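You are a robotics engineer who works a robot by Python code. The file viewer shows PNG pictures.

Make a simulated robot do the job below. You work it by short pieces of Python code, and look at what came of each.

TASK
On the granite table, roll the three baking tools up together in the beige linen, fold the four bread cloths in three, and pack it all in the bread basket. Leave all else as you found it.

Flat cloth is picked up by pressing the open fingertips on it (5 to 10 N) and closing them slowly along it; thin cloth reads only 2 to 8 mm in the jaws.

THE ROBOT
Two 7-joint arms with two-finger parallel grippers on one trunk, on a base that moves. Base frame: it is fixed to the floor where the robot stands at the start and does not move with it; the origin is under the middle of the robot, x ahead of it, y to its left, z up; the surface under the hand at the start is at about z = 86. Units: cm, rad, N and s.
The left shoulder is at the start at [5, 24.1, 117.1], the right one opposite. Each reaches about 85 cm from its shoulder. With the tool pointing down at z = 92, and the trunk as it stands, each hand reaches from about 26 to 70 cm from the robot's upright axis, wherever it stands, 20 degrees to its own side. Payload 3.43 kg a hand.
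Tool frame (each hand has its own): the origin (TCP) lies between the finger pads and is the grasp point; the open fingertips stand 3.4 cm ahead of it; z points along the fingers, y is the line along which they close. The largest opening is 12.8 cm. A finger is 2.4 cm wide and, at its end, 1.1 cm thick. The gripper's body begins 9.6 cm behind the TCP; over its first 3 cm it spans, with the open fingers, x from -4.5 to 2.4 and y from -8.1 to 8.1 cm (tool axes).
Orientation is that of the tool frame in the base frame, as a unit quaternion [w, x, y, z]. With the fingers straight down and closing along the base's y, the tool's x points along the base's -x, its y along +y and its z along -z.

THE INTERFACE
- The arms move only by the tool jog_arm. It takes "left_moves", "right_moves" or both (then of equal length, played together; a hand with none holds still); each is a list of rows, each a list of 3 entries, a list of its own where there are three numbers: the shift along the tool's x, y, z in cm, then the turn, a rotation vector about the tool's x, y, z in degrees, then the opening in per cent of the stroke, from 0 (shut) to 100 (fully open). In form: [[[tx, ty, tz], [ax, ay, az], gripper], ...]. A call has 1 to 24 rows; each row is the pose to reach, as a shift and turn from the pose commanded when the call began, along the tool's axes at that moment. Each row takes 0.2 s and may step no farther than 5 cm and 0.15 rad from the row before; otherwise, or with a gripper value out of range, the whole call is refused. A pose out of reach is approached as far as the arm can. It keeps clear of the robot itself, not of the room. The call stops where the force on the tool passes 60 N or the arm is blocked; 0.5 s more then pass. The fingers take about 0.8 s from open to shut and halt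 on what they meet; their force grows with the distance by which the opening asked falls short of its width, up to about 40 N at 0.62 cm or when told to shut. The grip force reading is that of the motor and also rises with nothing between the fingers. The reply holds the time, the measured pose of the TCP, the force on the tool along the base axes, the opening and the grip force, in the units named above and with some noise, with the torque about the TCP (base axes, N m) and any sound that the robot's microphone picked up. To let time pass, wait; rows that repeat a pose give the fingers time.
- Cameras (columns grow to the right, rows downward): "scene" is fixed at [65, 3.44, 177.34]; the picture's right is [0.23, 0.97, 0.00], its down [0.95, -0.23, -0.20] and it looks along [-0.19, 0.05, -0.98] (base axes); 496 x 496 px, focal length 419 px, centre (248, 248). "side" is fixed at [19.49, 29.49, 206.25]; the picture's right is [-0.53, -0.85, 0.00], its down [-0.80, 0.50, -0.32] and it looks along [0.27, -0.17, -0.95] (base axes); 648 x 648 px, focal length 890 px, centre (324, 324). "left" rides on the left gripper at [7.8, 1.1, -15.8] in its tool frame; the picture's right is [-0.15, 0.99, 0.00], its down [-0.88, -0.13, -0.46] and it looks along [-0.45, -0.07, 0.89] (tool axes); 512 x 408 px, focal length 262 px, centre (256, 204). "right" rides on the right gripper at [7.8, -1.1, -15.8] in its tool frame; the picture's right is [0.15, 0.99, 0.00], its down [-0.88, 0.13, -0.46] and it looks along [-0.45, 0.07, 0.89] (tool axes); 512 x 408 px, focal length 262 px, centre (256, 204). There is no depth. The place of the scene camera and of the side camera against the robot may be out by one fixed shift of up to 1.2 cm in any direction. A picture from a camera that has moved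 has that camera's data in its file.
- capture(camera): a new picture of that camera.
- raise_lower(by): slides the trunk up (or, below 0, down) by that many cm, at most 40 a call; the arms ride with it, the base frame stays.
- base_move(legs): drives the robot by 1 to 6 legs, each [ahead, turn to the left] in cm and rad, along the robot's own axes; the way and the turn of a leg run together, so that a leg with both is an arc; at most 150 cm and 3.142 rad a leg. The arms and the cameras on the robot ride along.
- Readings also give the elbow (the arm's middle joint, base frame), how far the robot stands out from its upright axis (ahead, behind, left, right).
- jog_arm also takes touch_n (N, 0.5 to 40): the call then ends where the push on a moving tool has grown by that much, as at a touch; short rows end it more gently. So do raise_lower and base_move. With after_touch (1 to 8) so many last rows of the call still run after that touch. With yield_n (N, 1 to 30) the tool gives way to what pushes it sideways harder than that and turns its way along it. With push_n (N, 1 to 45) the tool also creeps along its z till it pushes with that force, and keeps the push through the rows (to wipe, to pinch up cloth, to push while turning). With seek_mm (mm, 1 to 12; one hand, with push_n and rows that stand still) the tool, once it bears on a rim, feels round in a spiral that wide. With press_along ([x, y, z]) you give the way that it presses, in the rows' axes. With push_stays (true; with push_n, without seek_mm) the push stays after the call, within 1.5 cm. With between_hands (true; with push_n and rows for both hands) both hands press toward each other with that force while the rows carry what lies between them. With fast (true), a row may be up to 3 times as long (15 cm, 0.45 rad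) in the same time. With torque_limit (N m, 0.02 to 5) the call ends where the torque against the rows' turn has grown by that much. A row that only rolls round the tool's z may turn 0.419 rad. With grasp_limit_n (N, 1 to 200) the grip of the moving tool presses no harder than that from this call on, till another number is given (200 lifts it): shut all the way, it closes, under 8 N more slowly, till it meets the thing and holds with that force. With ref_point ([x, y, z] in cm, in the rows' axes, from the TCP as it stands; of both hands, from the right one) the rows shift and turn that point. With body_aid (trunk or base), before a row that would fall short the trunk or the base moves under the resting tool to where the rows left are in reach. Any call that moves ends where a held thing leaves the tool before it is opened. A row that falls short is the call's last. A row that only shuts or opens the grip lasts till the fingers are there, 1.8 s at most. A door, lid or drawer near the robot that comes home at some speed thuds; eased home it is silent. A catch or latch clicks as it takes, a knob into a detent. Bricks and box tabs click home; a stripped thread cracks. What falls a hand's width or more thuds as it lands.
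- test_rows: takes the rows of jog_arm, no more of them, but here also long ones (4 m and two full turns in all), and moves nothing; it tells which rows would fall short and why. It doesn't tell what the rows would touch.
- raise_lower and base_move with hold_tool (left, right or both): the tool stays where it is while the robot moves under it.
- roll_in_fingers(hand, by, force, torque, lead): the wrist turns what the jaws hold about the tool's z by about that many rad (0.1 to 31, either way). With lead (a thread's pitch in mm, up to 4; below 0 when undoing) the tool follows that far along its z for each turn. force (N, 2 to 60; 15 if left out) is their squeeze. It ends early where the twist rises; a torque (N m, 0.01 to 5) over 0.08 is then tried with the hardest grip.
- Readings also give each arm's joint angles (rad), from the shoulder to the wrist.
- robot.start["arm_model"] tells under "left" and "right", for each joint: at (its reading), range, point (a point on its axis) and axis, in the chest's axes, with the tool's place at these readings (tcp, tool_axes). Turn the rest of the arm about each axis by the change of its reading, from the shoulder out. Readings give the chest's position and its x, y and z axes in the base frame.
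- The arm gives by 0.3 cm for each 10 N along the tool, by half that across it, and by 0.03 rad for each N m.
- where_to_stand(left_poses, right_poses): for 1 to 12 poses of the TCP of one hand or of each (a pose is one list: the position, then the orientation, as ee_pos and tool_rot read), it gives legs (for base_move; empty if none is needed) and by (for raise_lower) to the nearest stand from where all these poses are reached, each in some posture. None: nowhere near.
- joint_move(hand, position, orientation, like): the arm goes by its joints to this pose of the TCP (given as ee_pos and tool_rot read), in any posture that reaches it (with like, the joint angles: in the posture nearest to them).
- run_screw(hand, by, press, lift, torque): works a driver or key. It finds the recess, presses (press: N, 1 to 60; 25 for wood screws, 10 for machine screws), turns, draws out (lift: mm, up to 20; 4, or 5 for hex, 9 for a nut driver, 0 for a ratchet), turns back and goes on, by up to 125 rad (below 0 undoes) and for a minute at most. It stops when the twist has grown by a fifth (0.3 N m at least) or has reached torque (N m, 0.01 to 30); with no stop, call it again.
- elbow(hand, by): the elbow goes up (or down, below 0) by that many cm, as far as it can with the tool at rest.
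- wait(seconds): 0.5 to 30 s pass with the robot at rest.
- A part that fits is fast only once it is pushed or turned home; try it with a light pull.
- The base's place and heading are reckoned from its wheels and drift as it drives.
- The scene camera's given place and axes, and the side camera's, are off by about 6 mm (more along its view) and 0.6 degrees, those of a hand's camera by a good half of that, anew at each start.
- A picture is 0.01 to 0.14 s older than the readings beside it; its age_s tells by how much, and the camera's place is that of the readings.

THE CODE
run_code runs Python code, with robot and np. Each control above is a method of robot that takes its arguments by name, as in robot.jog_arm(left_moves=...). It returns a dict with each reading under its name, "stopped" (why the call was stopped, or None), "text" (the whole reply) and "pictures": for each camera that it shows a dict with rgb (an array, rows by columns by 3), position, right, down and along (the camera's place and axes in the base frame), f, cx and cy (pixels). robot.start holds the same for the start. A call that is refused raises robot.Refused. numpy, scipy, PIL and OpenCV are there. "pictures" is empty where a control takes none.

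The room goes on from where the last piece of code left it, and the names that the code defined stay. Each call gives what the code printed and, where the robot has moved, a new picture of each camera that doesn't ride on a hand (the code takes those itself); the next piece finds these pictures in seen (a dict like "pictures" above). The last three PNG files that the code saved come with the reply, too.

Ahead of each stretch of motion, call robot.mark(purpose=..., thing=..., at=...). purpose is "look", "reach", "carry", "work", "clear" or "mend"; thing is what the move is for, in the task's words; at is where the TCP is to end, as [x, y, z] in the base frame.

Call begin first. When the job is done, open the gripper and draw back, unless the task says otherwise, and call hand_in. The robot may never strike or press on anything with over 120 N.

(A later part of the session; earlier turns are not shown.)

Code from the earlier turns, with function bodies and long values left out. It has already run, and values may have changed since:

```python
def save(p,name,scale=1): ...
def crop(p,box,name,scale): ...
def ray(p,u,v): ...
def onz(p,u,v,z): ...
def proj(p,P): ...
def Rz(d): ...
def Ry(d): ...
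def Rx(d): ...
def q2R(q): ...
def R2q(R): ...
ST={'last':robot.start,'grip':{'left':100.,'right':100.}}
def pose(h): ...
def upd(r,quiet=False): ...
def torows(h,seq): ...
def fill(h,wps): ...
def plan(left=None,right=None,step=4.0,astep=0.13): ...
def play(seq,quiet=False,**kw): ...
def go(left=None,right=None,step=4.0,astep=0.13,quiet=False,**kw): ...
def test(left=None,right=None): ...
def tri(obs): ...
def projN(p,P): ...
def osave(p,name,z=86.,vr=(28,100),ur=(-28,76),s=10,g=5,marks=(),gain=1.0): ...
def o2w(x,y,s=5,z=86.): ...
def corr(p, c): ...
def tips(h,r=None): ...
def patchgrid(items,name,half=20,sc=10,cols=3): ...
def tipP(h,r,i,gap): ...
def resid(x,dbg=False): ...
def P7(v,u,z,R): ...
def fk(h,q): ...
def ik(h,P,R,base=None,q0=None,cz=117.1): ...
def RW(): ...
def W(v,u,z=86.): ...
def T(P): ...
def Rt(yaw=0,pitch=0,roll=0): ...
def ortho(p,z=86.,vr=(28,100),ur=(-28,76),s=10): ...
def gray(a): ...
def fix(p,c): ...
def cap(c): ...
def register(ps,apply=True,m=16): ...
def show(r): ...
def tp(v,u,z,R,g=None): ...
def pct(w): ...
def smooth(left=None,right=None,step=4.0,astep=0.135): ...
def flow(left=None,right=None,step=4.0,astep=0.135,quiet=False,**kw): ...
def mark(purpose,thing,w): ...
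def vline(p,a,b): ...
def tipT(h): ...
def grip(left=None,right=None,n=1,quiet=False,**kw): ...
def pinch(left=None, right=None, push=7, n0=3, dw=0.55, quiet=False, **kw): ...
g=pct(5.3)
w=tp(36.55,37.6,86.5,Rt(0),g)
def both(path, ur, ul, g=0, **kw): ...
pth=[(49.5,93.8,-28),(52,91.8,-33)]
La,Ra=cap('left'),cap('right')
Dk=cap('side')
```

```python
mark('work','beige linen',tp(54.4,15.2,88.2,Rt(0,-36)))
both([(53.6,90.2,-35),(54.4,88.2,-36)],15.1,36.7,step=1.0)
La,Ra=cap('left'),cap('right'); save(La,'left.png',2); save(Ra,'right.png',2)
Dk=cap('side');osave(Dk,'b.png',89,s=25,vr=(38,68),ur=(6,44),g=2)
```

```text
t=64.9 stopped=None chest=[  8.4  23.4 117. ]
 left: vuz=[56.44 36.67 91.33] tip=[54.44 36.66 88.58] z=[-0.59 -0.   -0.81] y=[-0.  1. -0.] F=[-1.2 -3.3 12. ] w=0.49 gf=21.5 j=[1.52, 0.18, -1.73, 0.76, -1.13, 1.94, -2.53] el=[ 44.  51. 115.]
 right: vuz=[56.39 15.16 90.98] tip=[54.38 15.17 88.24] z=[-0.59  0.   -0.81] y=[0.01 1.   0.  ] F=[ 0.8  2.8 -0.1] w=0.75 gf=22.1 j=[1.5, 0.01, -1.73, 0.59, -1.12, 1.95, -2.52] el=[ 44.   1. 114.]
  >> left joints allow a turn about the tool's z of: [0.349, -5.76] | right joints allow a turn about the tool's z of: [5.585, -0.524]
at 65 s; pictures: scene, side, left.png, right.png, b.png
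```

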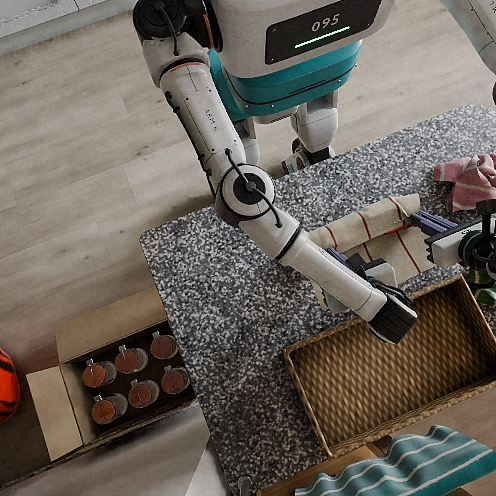

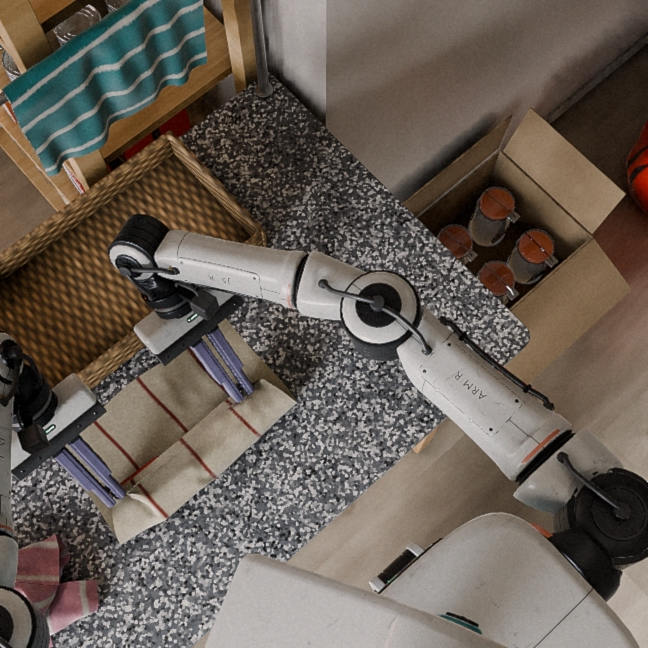

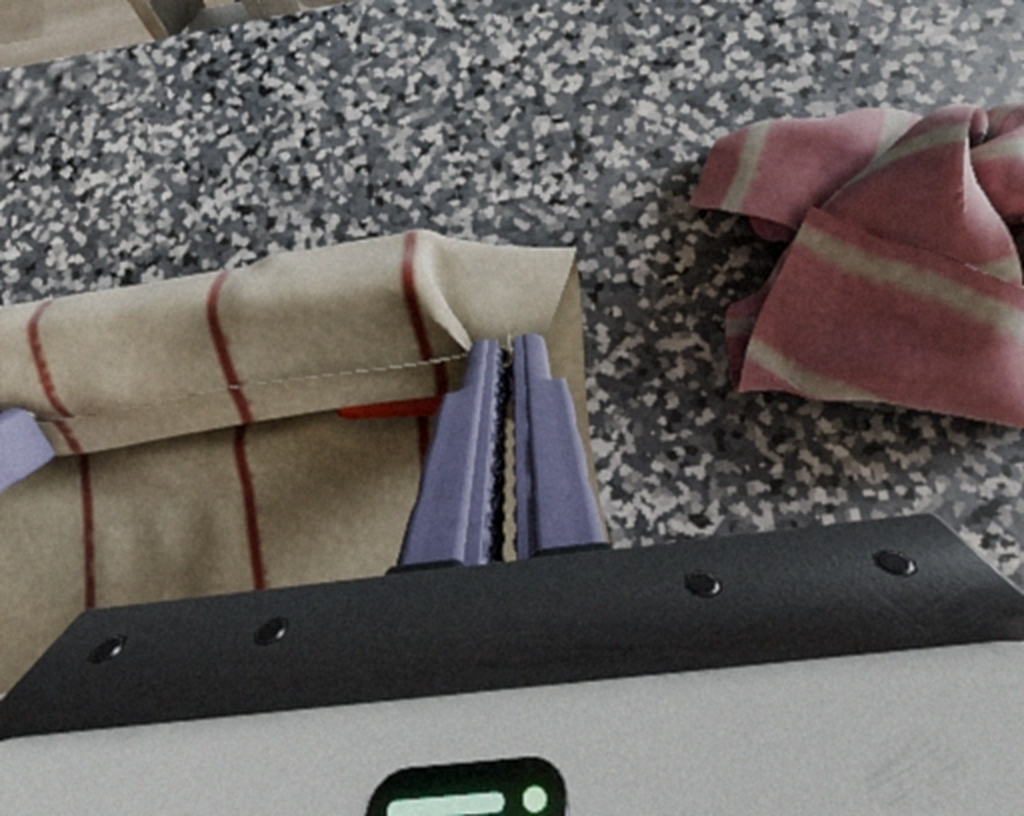

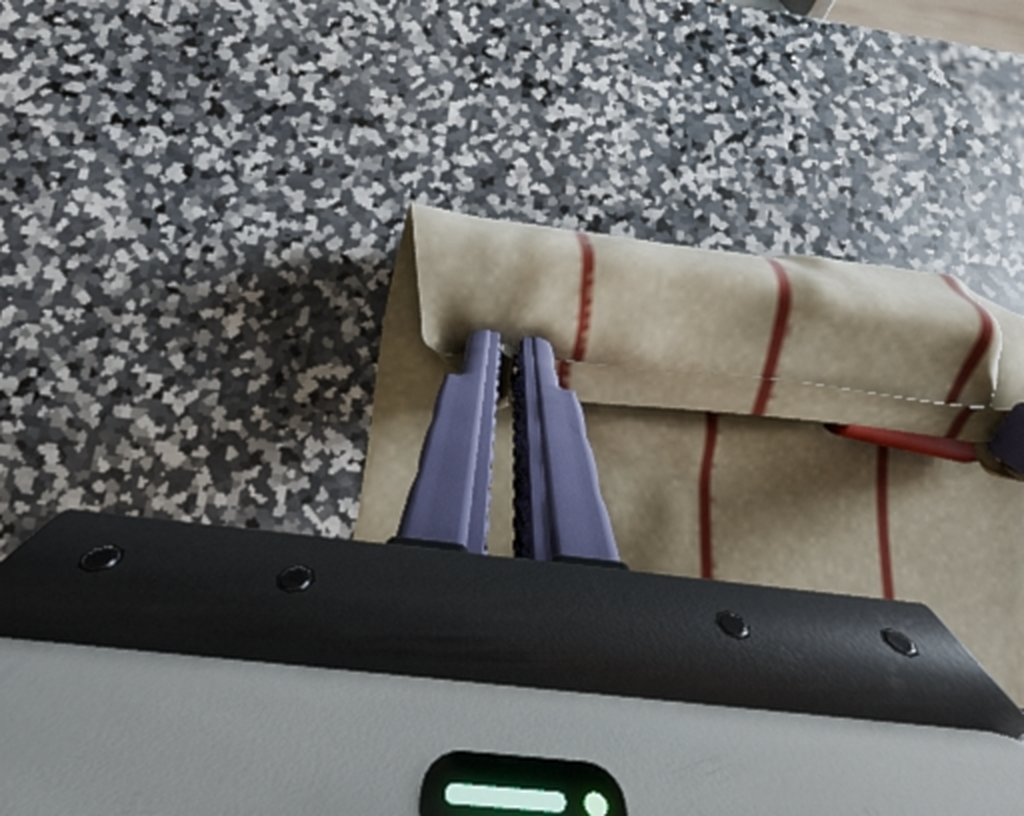

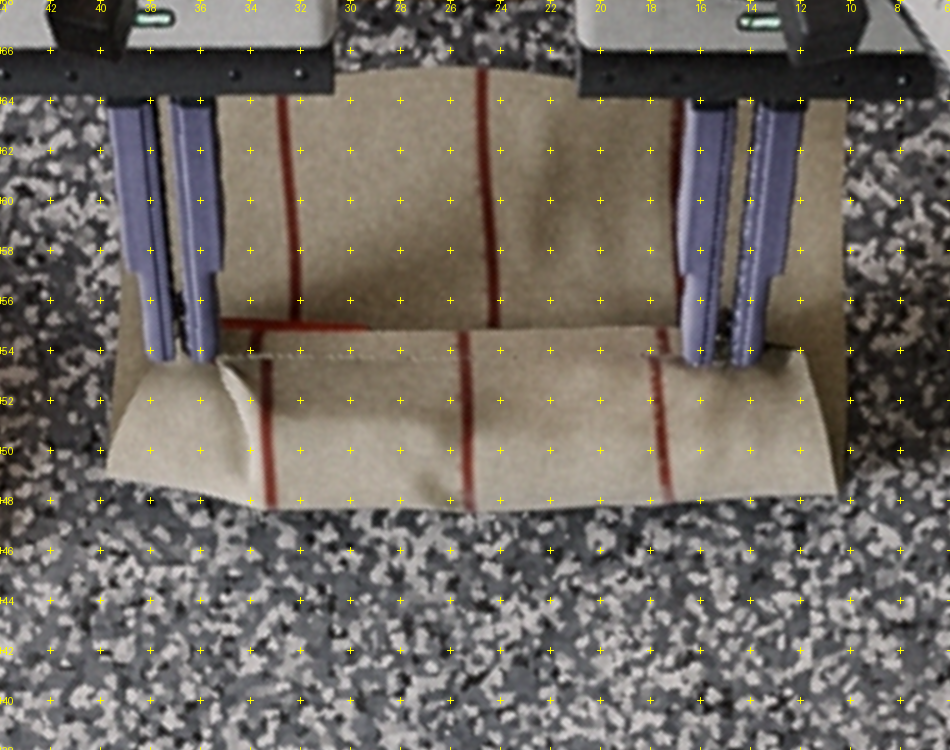

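```python
g=pct(3)
mark('clear','beige linen',tp(59,14,92,Rt(0,-22)))
play({'right':[tp(54.5,15.1,88.4,Rt(0,-36),pct(1.6)),tp(54.7,15.0,88.5,Rt(0,-36),g),tp(54.9,14.9,88.6,Rt(0,-36),g)],'left':[tp(54.6,36.7,88.8,Rt(0,-36),pct(1.6)),tp(54.8,36.9,88.9,Rt(0,-36),g),tp(55,37.1,89,Rt(0,-36),g)]},quiet=True)
both([(57,89.6,-30),(61,91,-17)],[14.5,13],[37.5,38.3],g=pct(4),step=2)
La,Ra=cap('left'),cap('right'); save(La,'left.png',2); save(Ra,'right.png',2)
Dk=cap('side');osave(Dk,'b.png',88,s=25,vr=(38,68),ur=(6,44),g=2)
```

```text
t=67.2 stopped=None chest=[  8.5  23.4 117. ]
 left: vuz=[62.   38.18 94.3 ] tip=[61.01 38.19 91.05] z=[-0.29  0.   -0.96] y=[0.01 1.   0.  ] F=[-1.3  0.  -0.9] w=4.0 gf=0.1 j=[1.64, 0.3, -1.72, 0.95, -1.27, 1.74, -2.49] el=[ 44.  55. 119.]
 right: vuz=[62.02 13.13 94.28] tip=[61.01 13.13 91.03] z=[-0.3   0.   -0.96] y=[0. 1. 0.] F=[-1.3 -1.8  0.4] w=4.03 gf=0.1 j=[1.63, 0.16, -1.73, 0.84, -1.24, 1.74, -2.46] el=[ 44.  -4. 119.]
  >> left joints allow a turn about the tool's z of: [0.524, -5.76] | right joints allow a turn about the tool's z of: [5.585, -0.524]
at 67 s; pictures: scene, side, left.png, right.png, b.png
```

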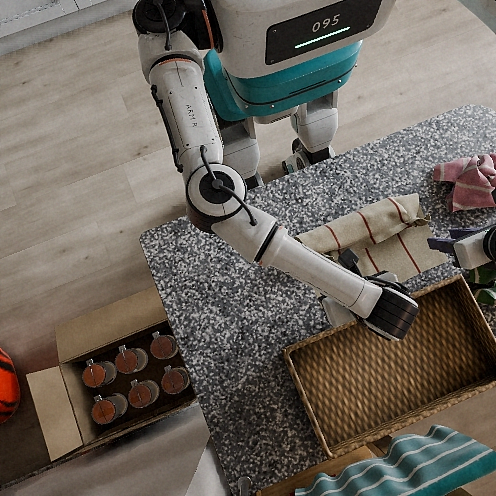

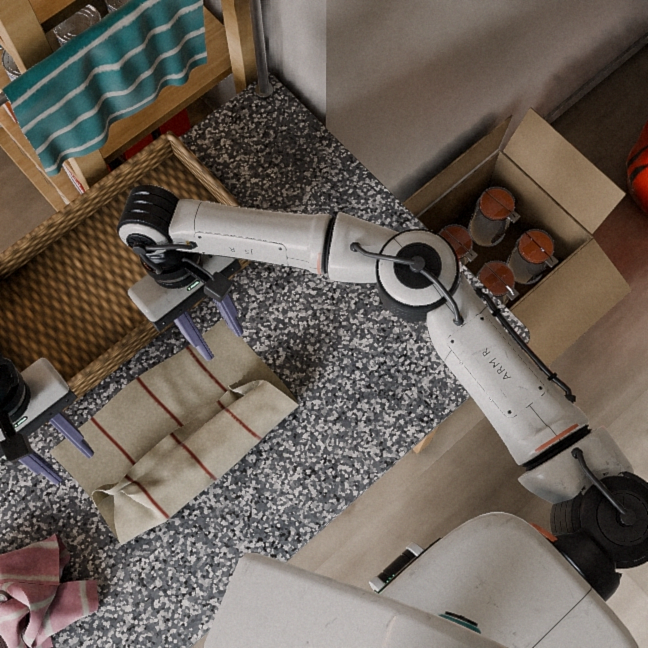

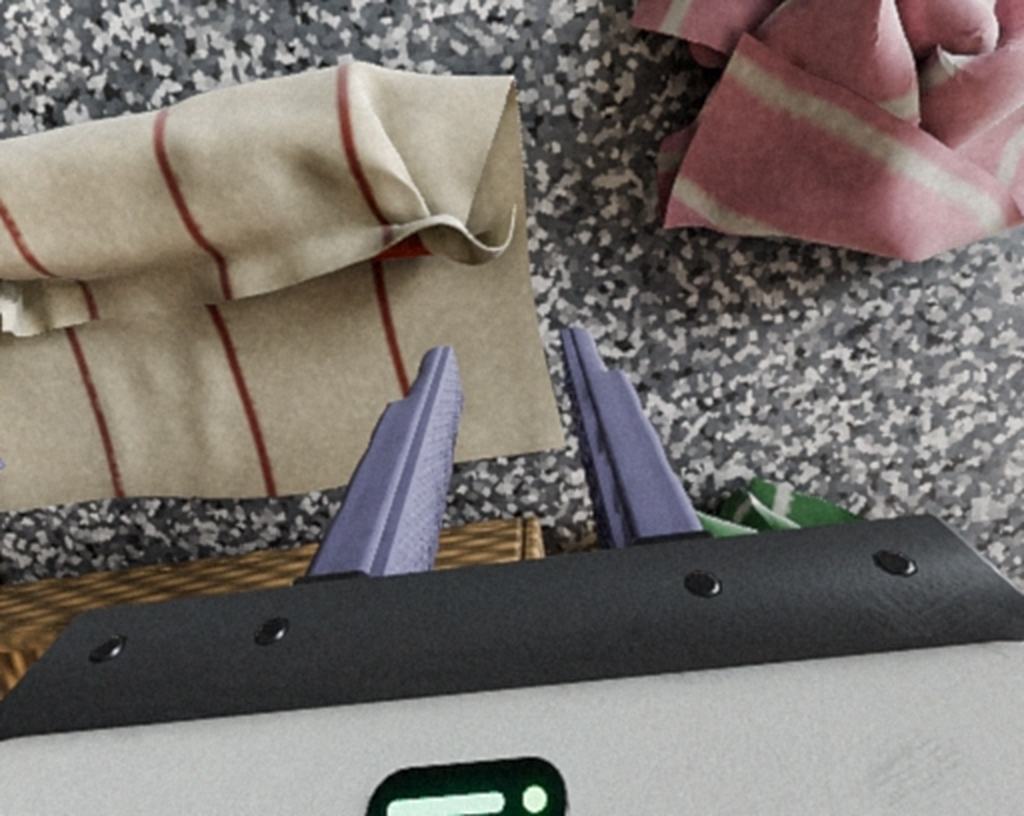

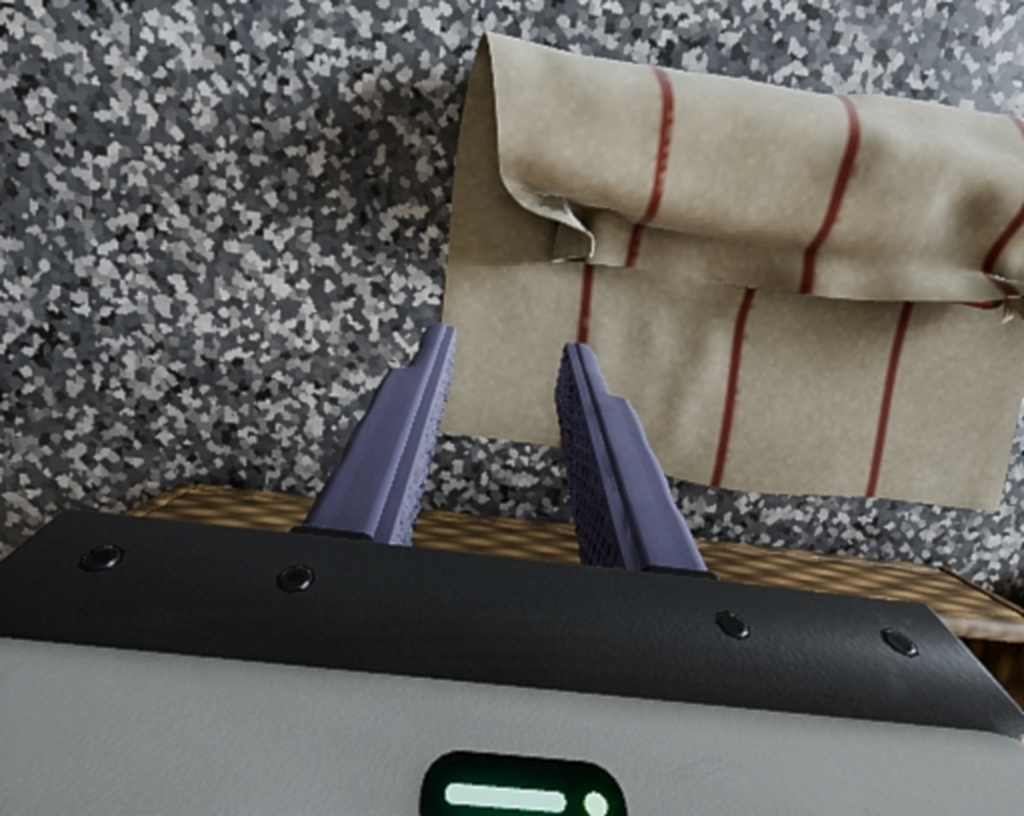

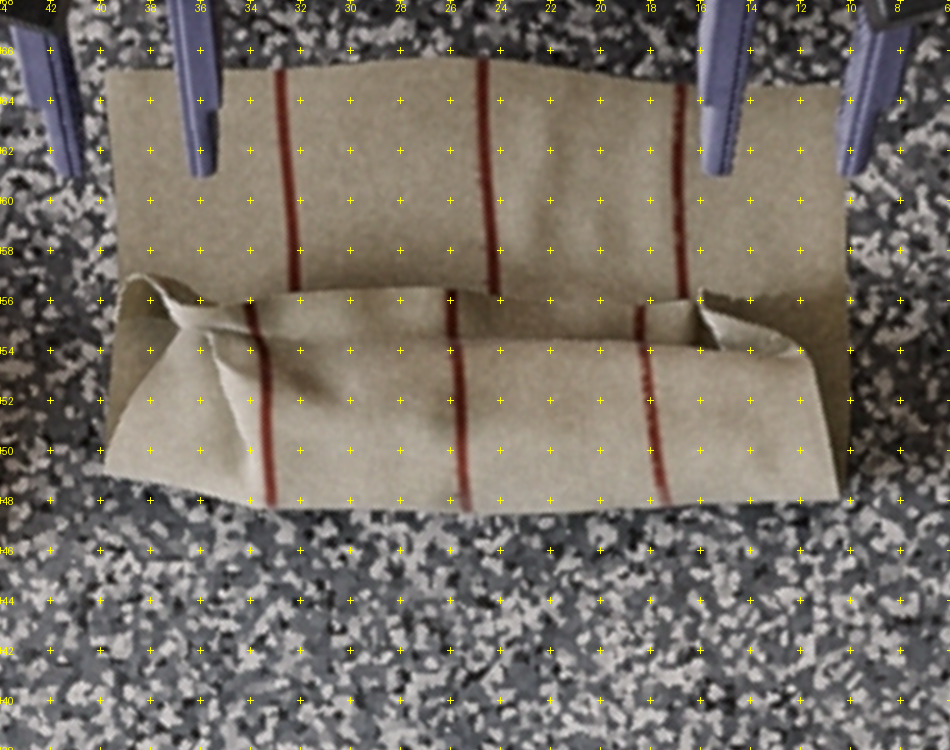

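```python
osave(La,'a.png',86.3,s=35,vr=(52,70),ur=(26,46),g=1)
osave(Ra,'b.png',86.3,s=35,vr=(52,70),ur=(4,24),g=1)
pth=[(64.4,86.2,-8),(63,91,0),(59,94.5,12),(53,95,25),(48,92.5,38),(45.5,88.5,45)]
test(right=[tp(v,13,z,Rt(0,p)) for v,z,p in pth],left=[tp(v,37.5,z,Rt(0,p)) for v,z,p in pth])
```

```text
left hand would fall short: row 5, 6 (row 5: joint 4 at its end (1 is at the shoulder); short by 1.6 cm and 0.052 rad; the last pose is in reach with the trunk moved by -30.0 cm; with body_aid the robot looks for a place from which the rows are in reach)
right hand would fall short: row 6 (row 6: joint 4 at its end (1 is at the shoulder); short by 4.7 cm and 0.122 rad; the last pose is in reach with the trunk moved by 5.0 cm; with body_aid the robot looks for a place from which the rows are in reach)
at 67 s; pictures: scene, side, a.png, b.png
```

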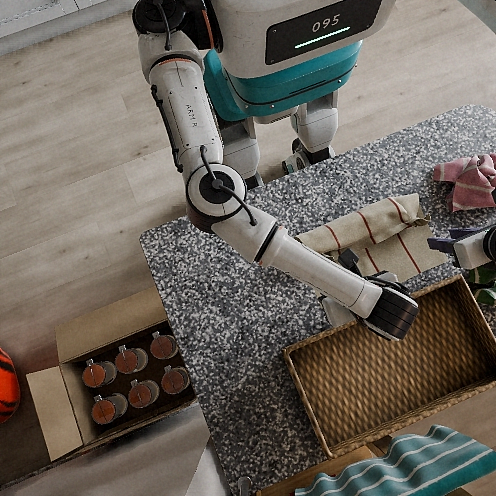

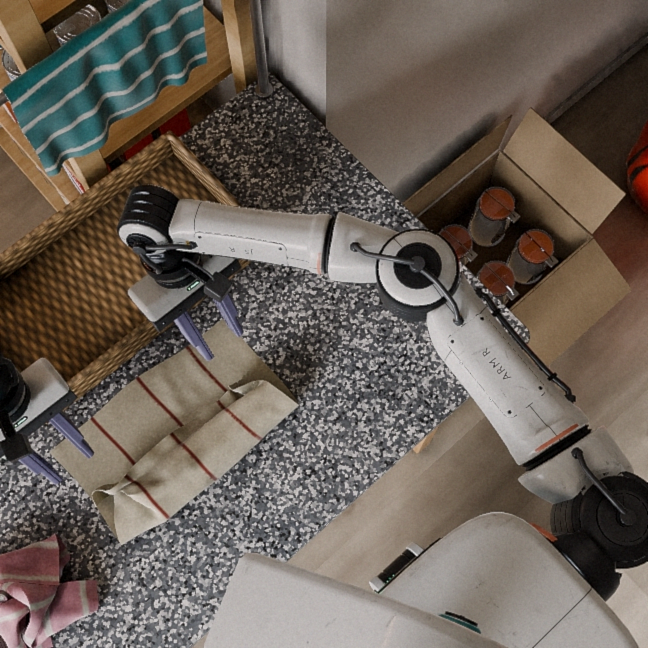

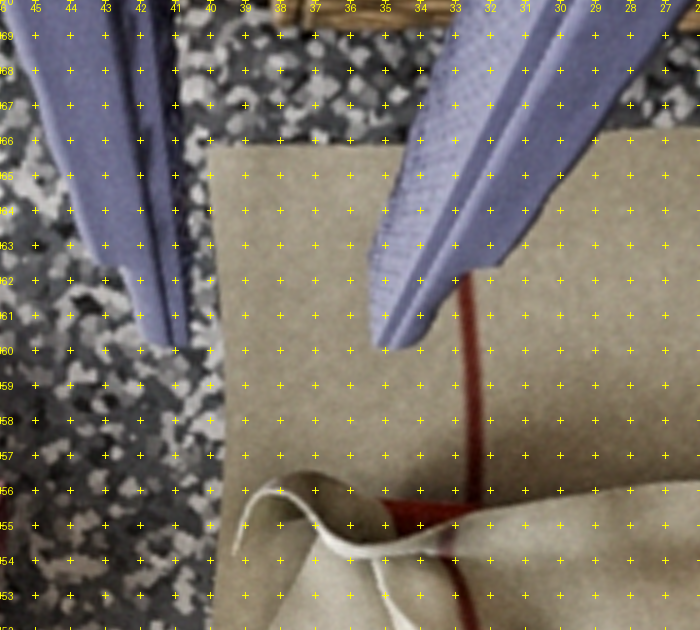

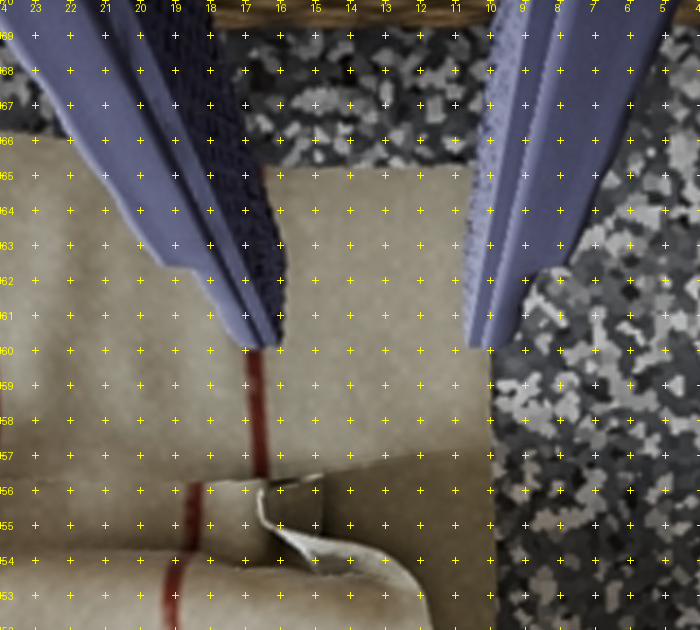

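```python
g=pct(5)
wr=tp(64.6,11.9,86.5,Rt(0),g); wl=tp(65.1,38.2,86.5,Rt(0),g); mark('reach','beige linen',wr)
flow(right=[tp(64.2,12,88.5,Rt(0,-3),g),wr],left=[tp(64.6,38.2,88.5,Rt(0,-3),g),wl],step=[2.5,1.3],quiet=True)
mark('work','beige linen',tp(64.6,13.6,86.1,Rt(0)))
pinch(left=(0,-1.7),right=(0,1.7),push=9)
La,Ra=cap('left'),cap('right'); save(La,'left.png',2); save(Ra,'right.png',2)
```

```text
t=71.8 stopped=None chest=[  8.3  23.4 117.1]
 left: vuz=[65.07 36.42 89.5 ] tip=[65.08 36.4  86.1 ] z=[ 0.   -0.01 -1.  ] y=[-0.    1.   -0.01] F=[0.5 0.5 9. ] w=0.26 gf=6.0 j=[1.6, 0.36, -1.76, 1.18, -1.48, 1.41, -2.33] el=[ 43.  57. 118.]
 right: vuz=[64.55 13.58 89.53] tip=[64.57 13.61 86.13] z=[ 0.01  0.01 -1.  ] y=[0.   1.   0.01] F=[ 1.  -1.5  9.4] w=0.2 gf=39.9 j=[1.63, 0.28, -1.81, 1.16, -1.43, 1.38, -2.28] el=[ 44.  -8. 118.]
  >> left joints allow a turn about the tool's z of: [0.524, -5.411] | right joints allow a turn about the tool's z of: [5.411, -0.698]
at 72 s; pictures: scene, side, left.png, right.png
```

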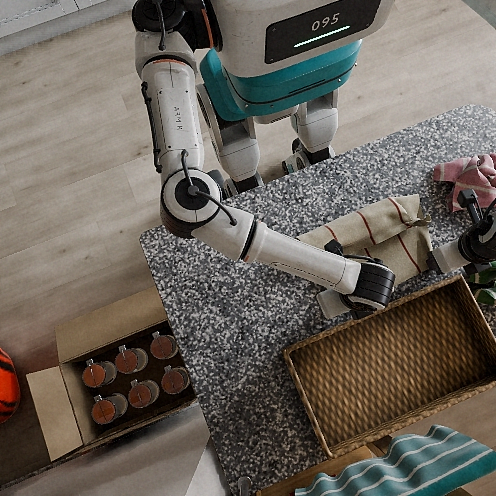

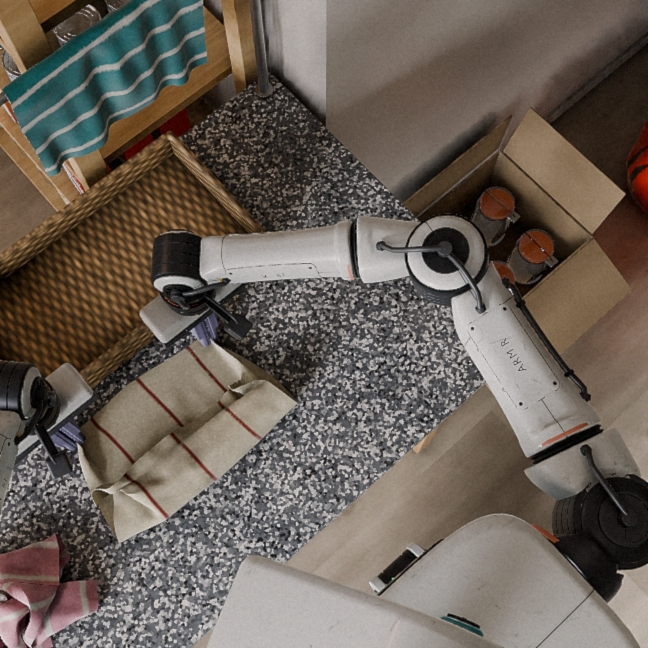

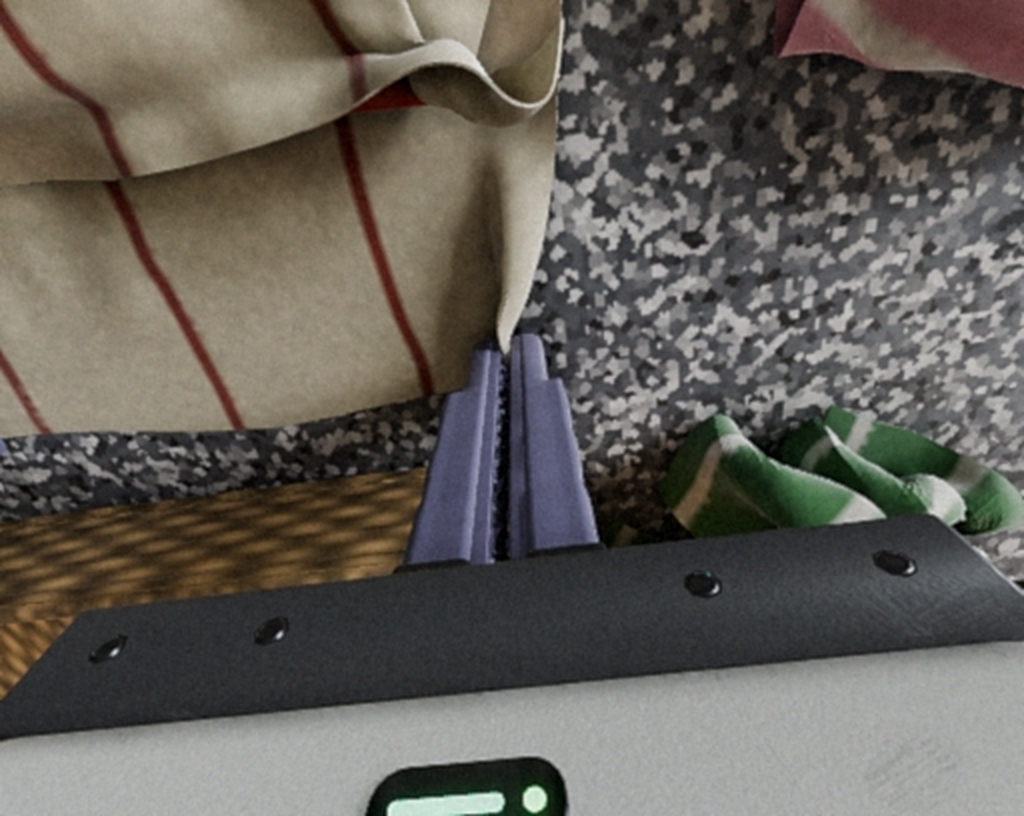

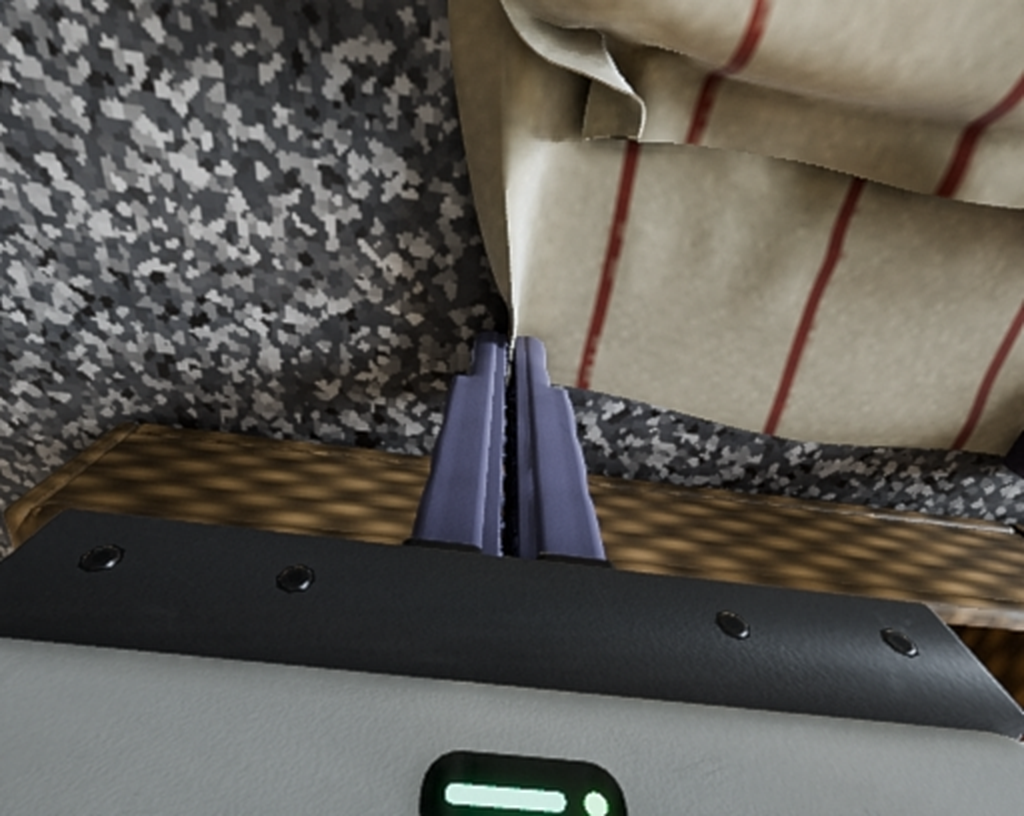

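```python
mark('work','beige linen',tp(50,13.3,93,Rt(0,28)))
both([(64.6,88.3,0),(62.8,91.5,4),(59.6,94,10),(55.5,95.1,18),(52,94.5,24),(49.8,93,28)],[13.6,13.5,13.4,13.3,13.3,13.3],[36.4,36.5,36.6,36.7,36.7,36.7],step=1.6)
La,Ra=cap('left'),cap('right'); save(La,'left.png',2); save(Ra,'right.png',2)
Sk=cap('scene');osave(Sk,'b.png',89,s=25,vr=(38,68),ur=(6,44),g=2)
```

```text
t=75.0 stopped=None chest=[  8.5  23.4 117.1]
 left: vuz=[48.22 36.6  95.62] tip=[49.81 36.59 92.62] z=[ 0.47 -0.   -0.88] y=[ 0.  1. -0.] F=[ 4.5 -6.5  1. ] w=0.26 gf=5.9 j=[1.81, 0.71, -1.83, 2.4, -2.02, 1.43, -1.4] el=[ 38.  66. 122.]
 right: vuz=[48.28 13.48 95.77] tip=[49.85 13.5  92.75] z=[ 0.46  0.   -0.89] y=[-0.01  1.    0.  ] F=[-0.2  4.1  0.1] w=0.2 gf=39.6 j=[1.89, 0.55, -1.89, 2.33, -1.96, 1.37, -1.31] el=[ 40. -15. 125.]
  >> left joints allow a turn about the tool's z of: [1.745, -4.712] | right joints allow a turn about the tool's z of: [4.712, -1.745]
at 75 s; pictures: scene, side, left.png, right.png, b.png
```

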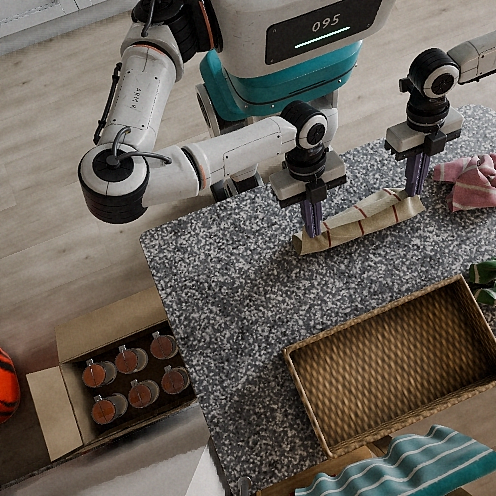

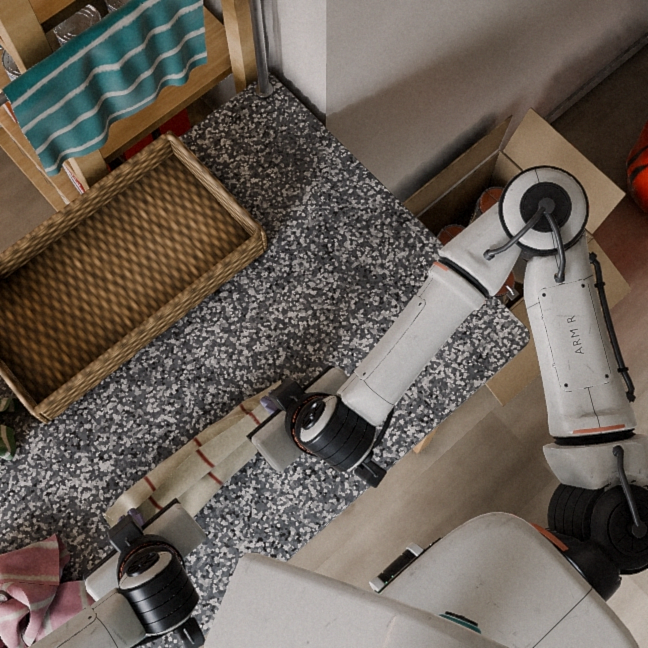

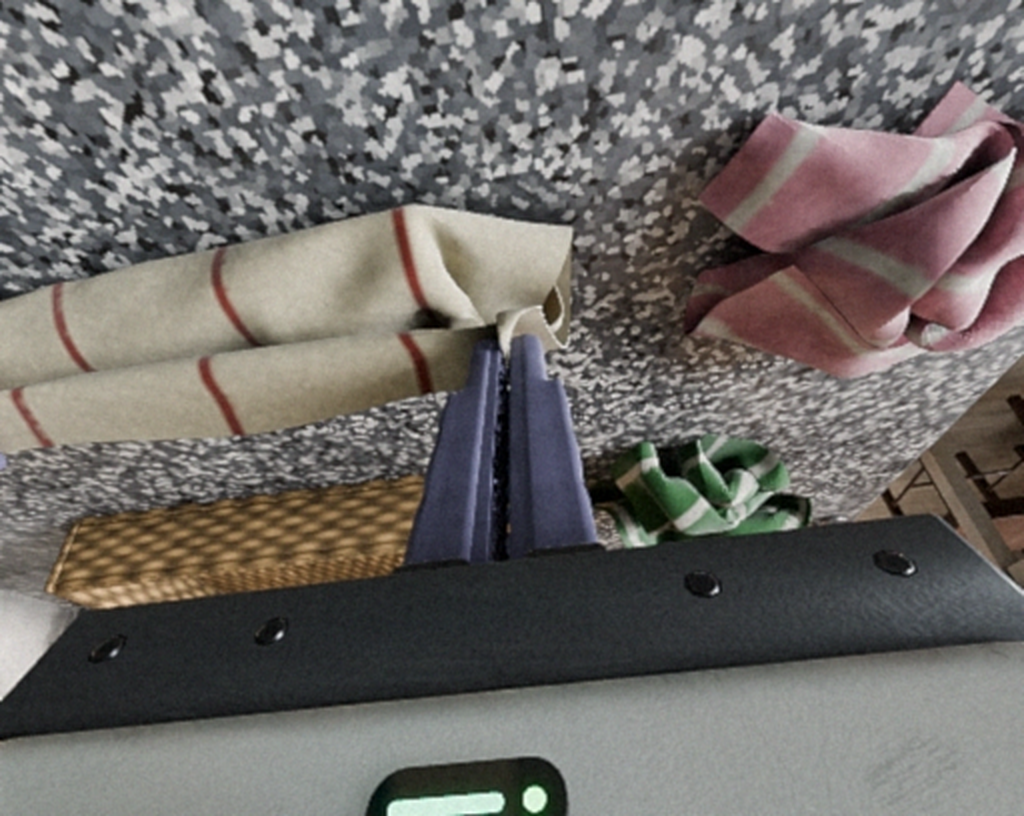

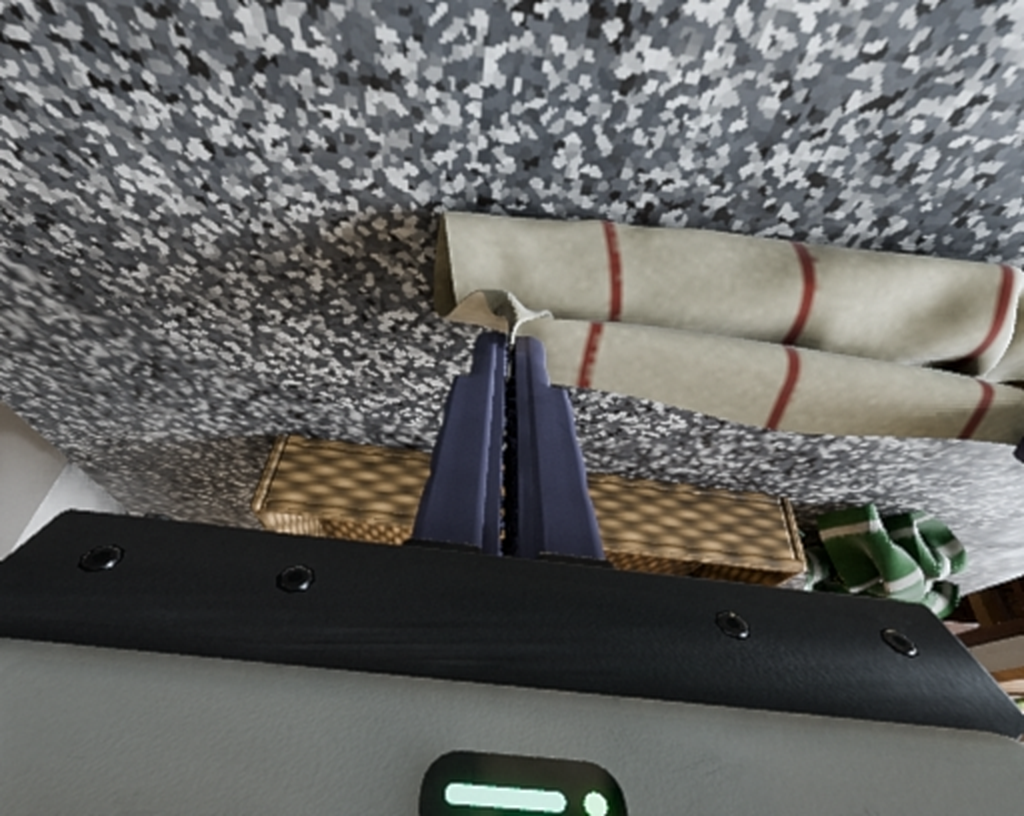

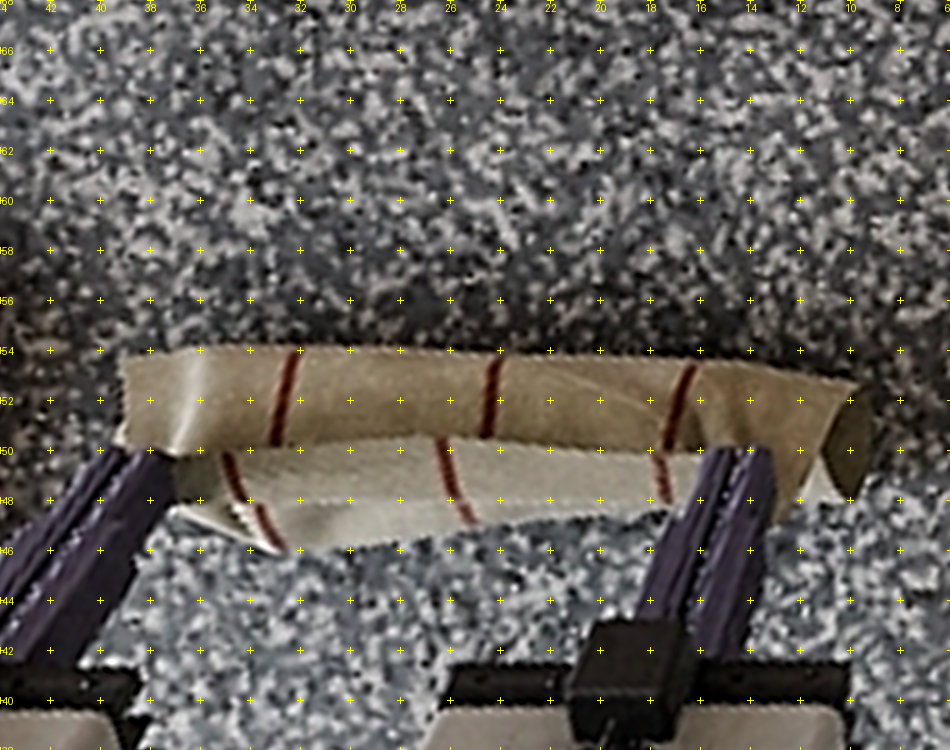

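```python
mark('work','beige linen',tp(45.6,13.6,89.3,Rt(0,22)))
flow(right=[tp(47.8,13.6,91.6,Rt(0,26)),tp(46.2,13.6,89.4,Rt(0,23))],left=[tp(47.3,36.4,91.8,Rt(0,26)),tp(45.2,36.4,89.6,Rt(0,23))],step=1.1)
La,Ra=cap('left'),cap('right'); save(La,'left.png',2); save(Ra,'right.png',2)
Sk=cap('scene');osave(Sk,'b.png',89,s=25,vr=(38,68),ur=(6,44),g=2)
```

```text
t=76.4 stopped=None chest=[  8.5  23.4 117.1]
 left: vuz=[43.93 36.45 92.78] tip=[45.28 36.44 89.66] z=[ 0.4  -0.   -0.92] y=[ 0.  1. -0.] F=[ 3.9 -4.7  2.9] w=0.23 gf=5.5 j=[1.74, 0.69, -1.86, 2.47, -2.03, 1.45, -1.31] el=[ 38.  66. 121.]
 right: vuz=[44.87 13.58 92.55] tip=[46.22 13.57 89.43] z=[ 0.4  -0.   -0.92] y=[ 0.  1. -0.] F=[0.6 2.3 2.3] w=0.2 gf=39.9 j=[1.82, 0.52, -1.92, 2.38, -1.98, 1.38, -1.22] el=[ 41. -15. 123.]
  >> left joints allow a turn about the tool's z of: [2.094, -4.538] | right joints allow a turn about the tool's z of: [4.538, -1.92]
at 76 s; pictures: scene, side, left.png, right.png, b.png
```

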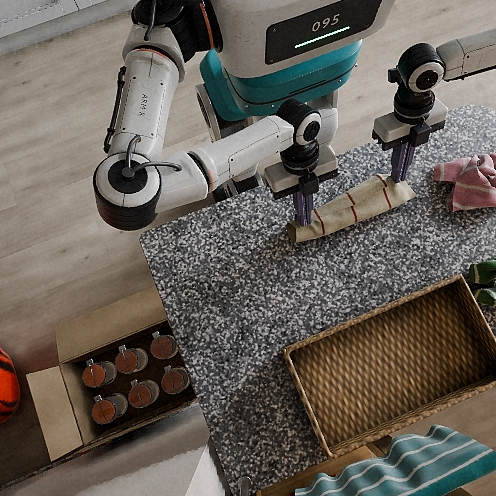

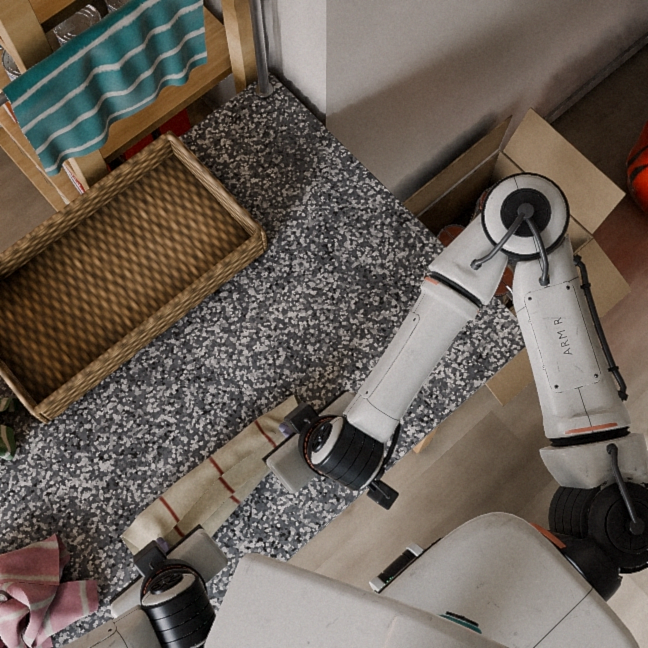

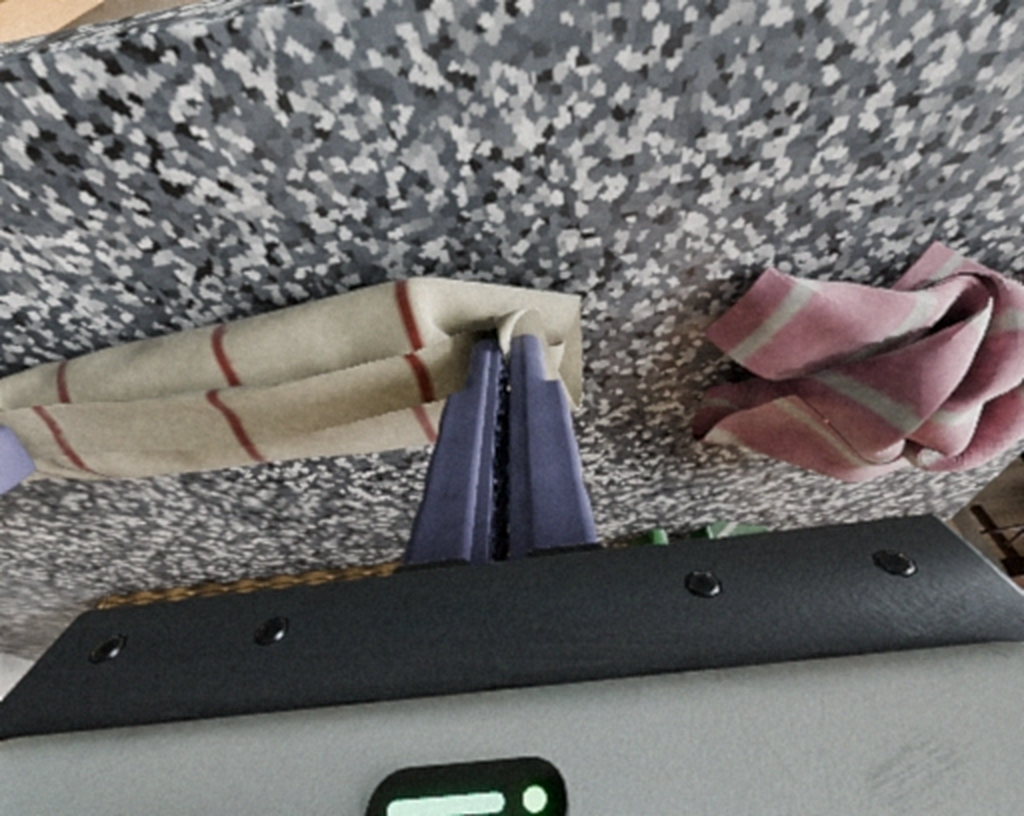

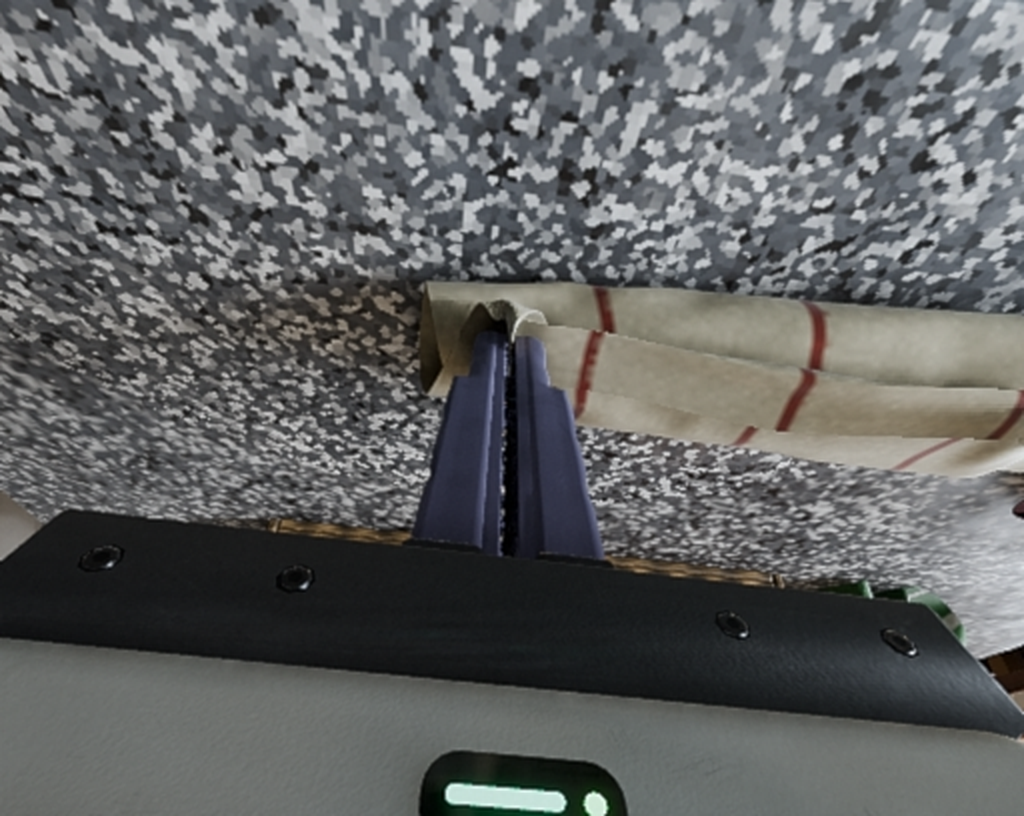

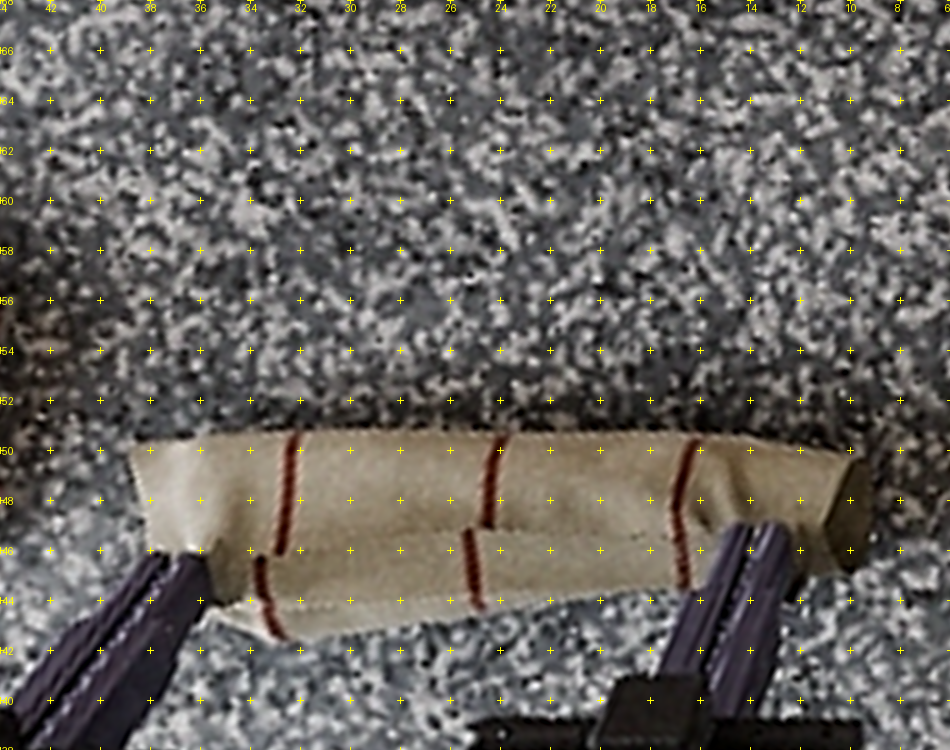

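```python
mark('clear','beige linen',tp(41,12,93,Rt(0,5)))
play({'right':[tp(46.0,13.5,89.5,Rt(0,23),pct(1.6)),tp(45.6,13.3,89.6,Rt(0,22),pct(3)),tp(45,13.1,89.7,Rt(0,20),pct(3))],'left':[tp(45.1,36.5,89.7,Rt(0,23),pct(1.6)),tp(44.7,36.7,89.8,Rt(0,22),pct(3)),tp(44.1,36.9,89.9,Rt(0,20),pct(3))]},quiet=True)
flow(right=[tp(42.5,12.8,90,Rt(0,13),pct(3.5)),tp(41,12,95,Rt(0,4),pct(5))],left=[tp(41.5,37.5,90.3,Rt(0,11),pct(3.5)),tp(41,41,96,Rt(0,4),pct(5))],step=[1.5,3])
La,Ra=cap('left'),cap('right'); save(La,'left.png',2); save(Ra,'right.png',2)
Sk=cap('scene');osave(Sk,'b.png',89,s=25,vr=(34,60),ur=(6,44),g=2)
```

```text
t=78.9 stopped=None chest=[  8.5  23.4 117. ]
 left: vuz=[40.7  41.08 99.37] tip=[40.94 41.09 95.98] z=[ 0.07  0.   -1.  ] y=[0. 1. 0.] F=[-0.3 -0.9 -0.3] w=5.05 gf=0.2 j=[1.9, 0.91, -1.68, 2.36, -1.39, 1.52, -1.7] el=[ 33.  71. 124.]
 right: vuz=[40.78 12.   98.44] tip=[41.02 12.01 95.05] z=[ 0.07  0.   -1.  ] y=[-0.  1.  0.] F=[-1.3 -0.4 -1.9] w=4.99 gf=0.0 j=[1.93, 0.64, -1.74, 2.28, -1.39, 1.42, -1.54] el=[ 38. -18. 126.]
  >> left joints allow a turn about the tool's z of: [1.222, -4.712] | right joints allow a turn about the tool's z of: [5.061, -1.396]
at 79 s; pictures: scene, side, left.png, right.png, b.png
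```

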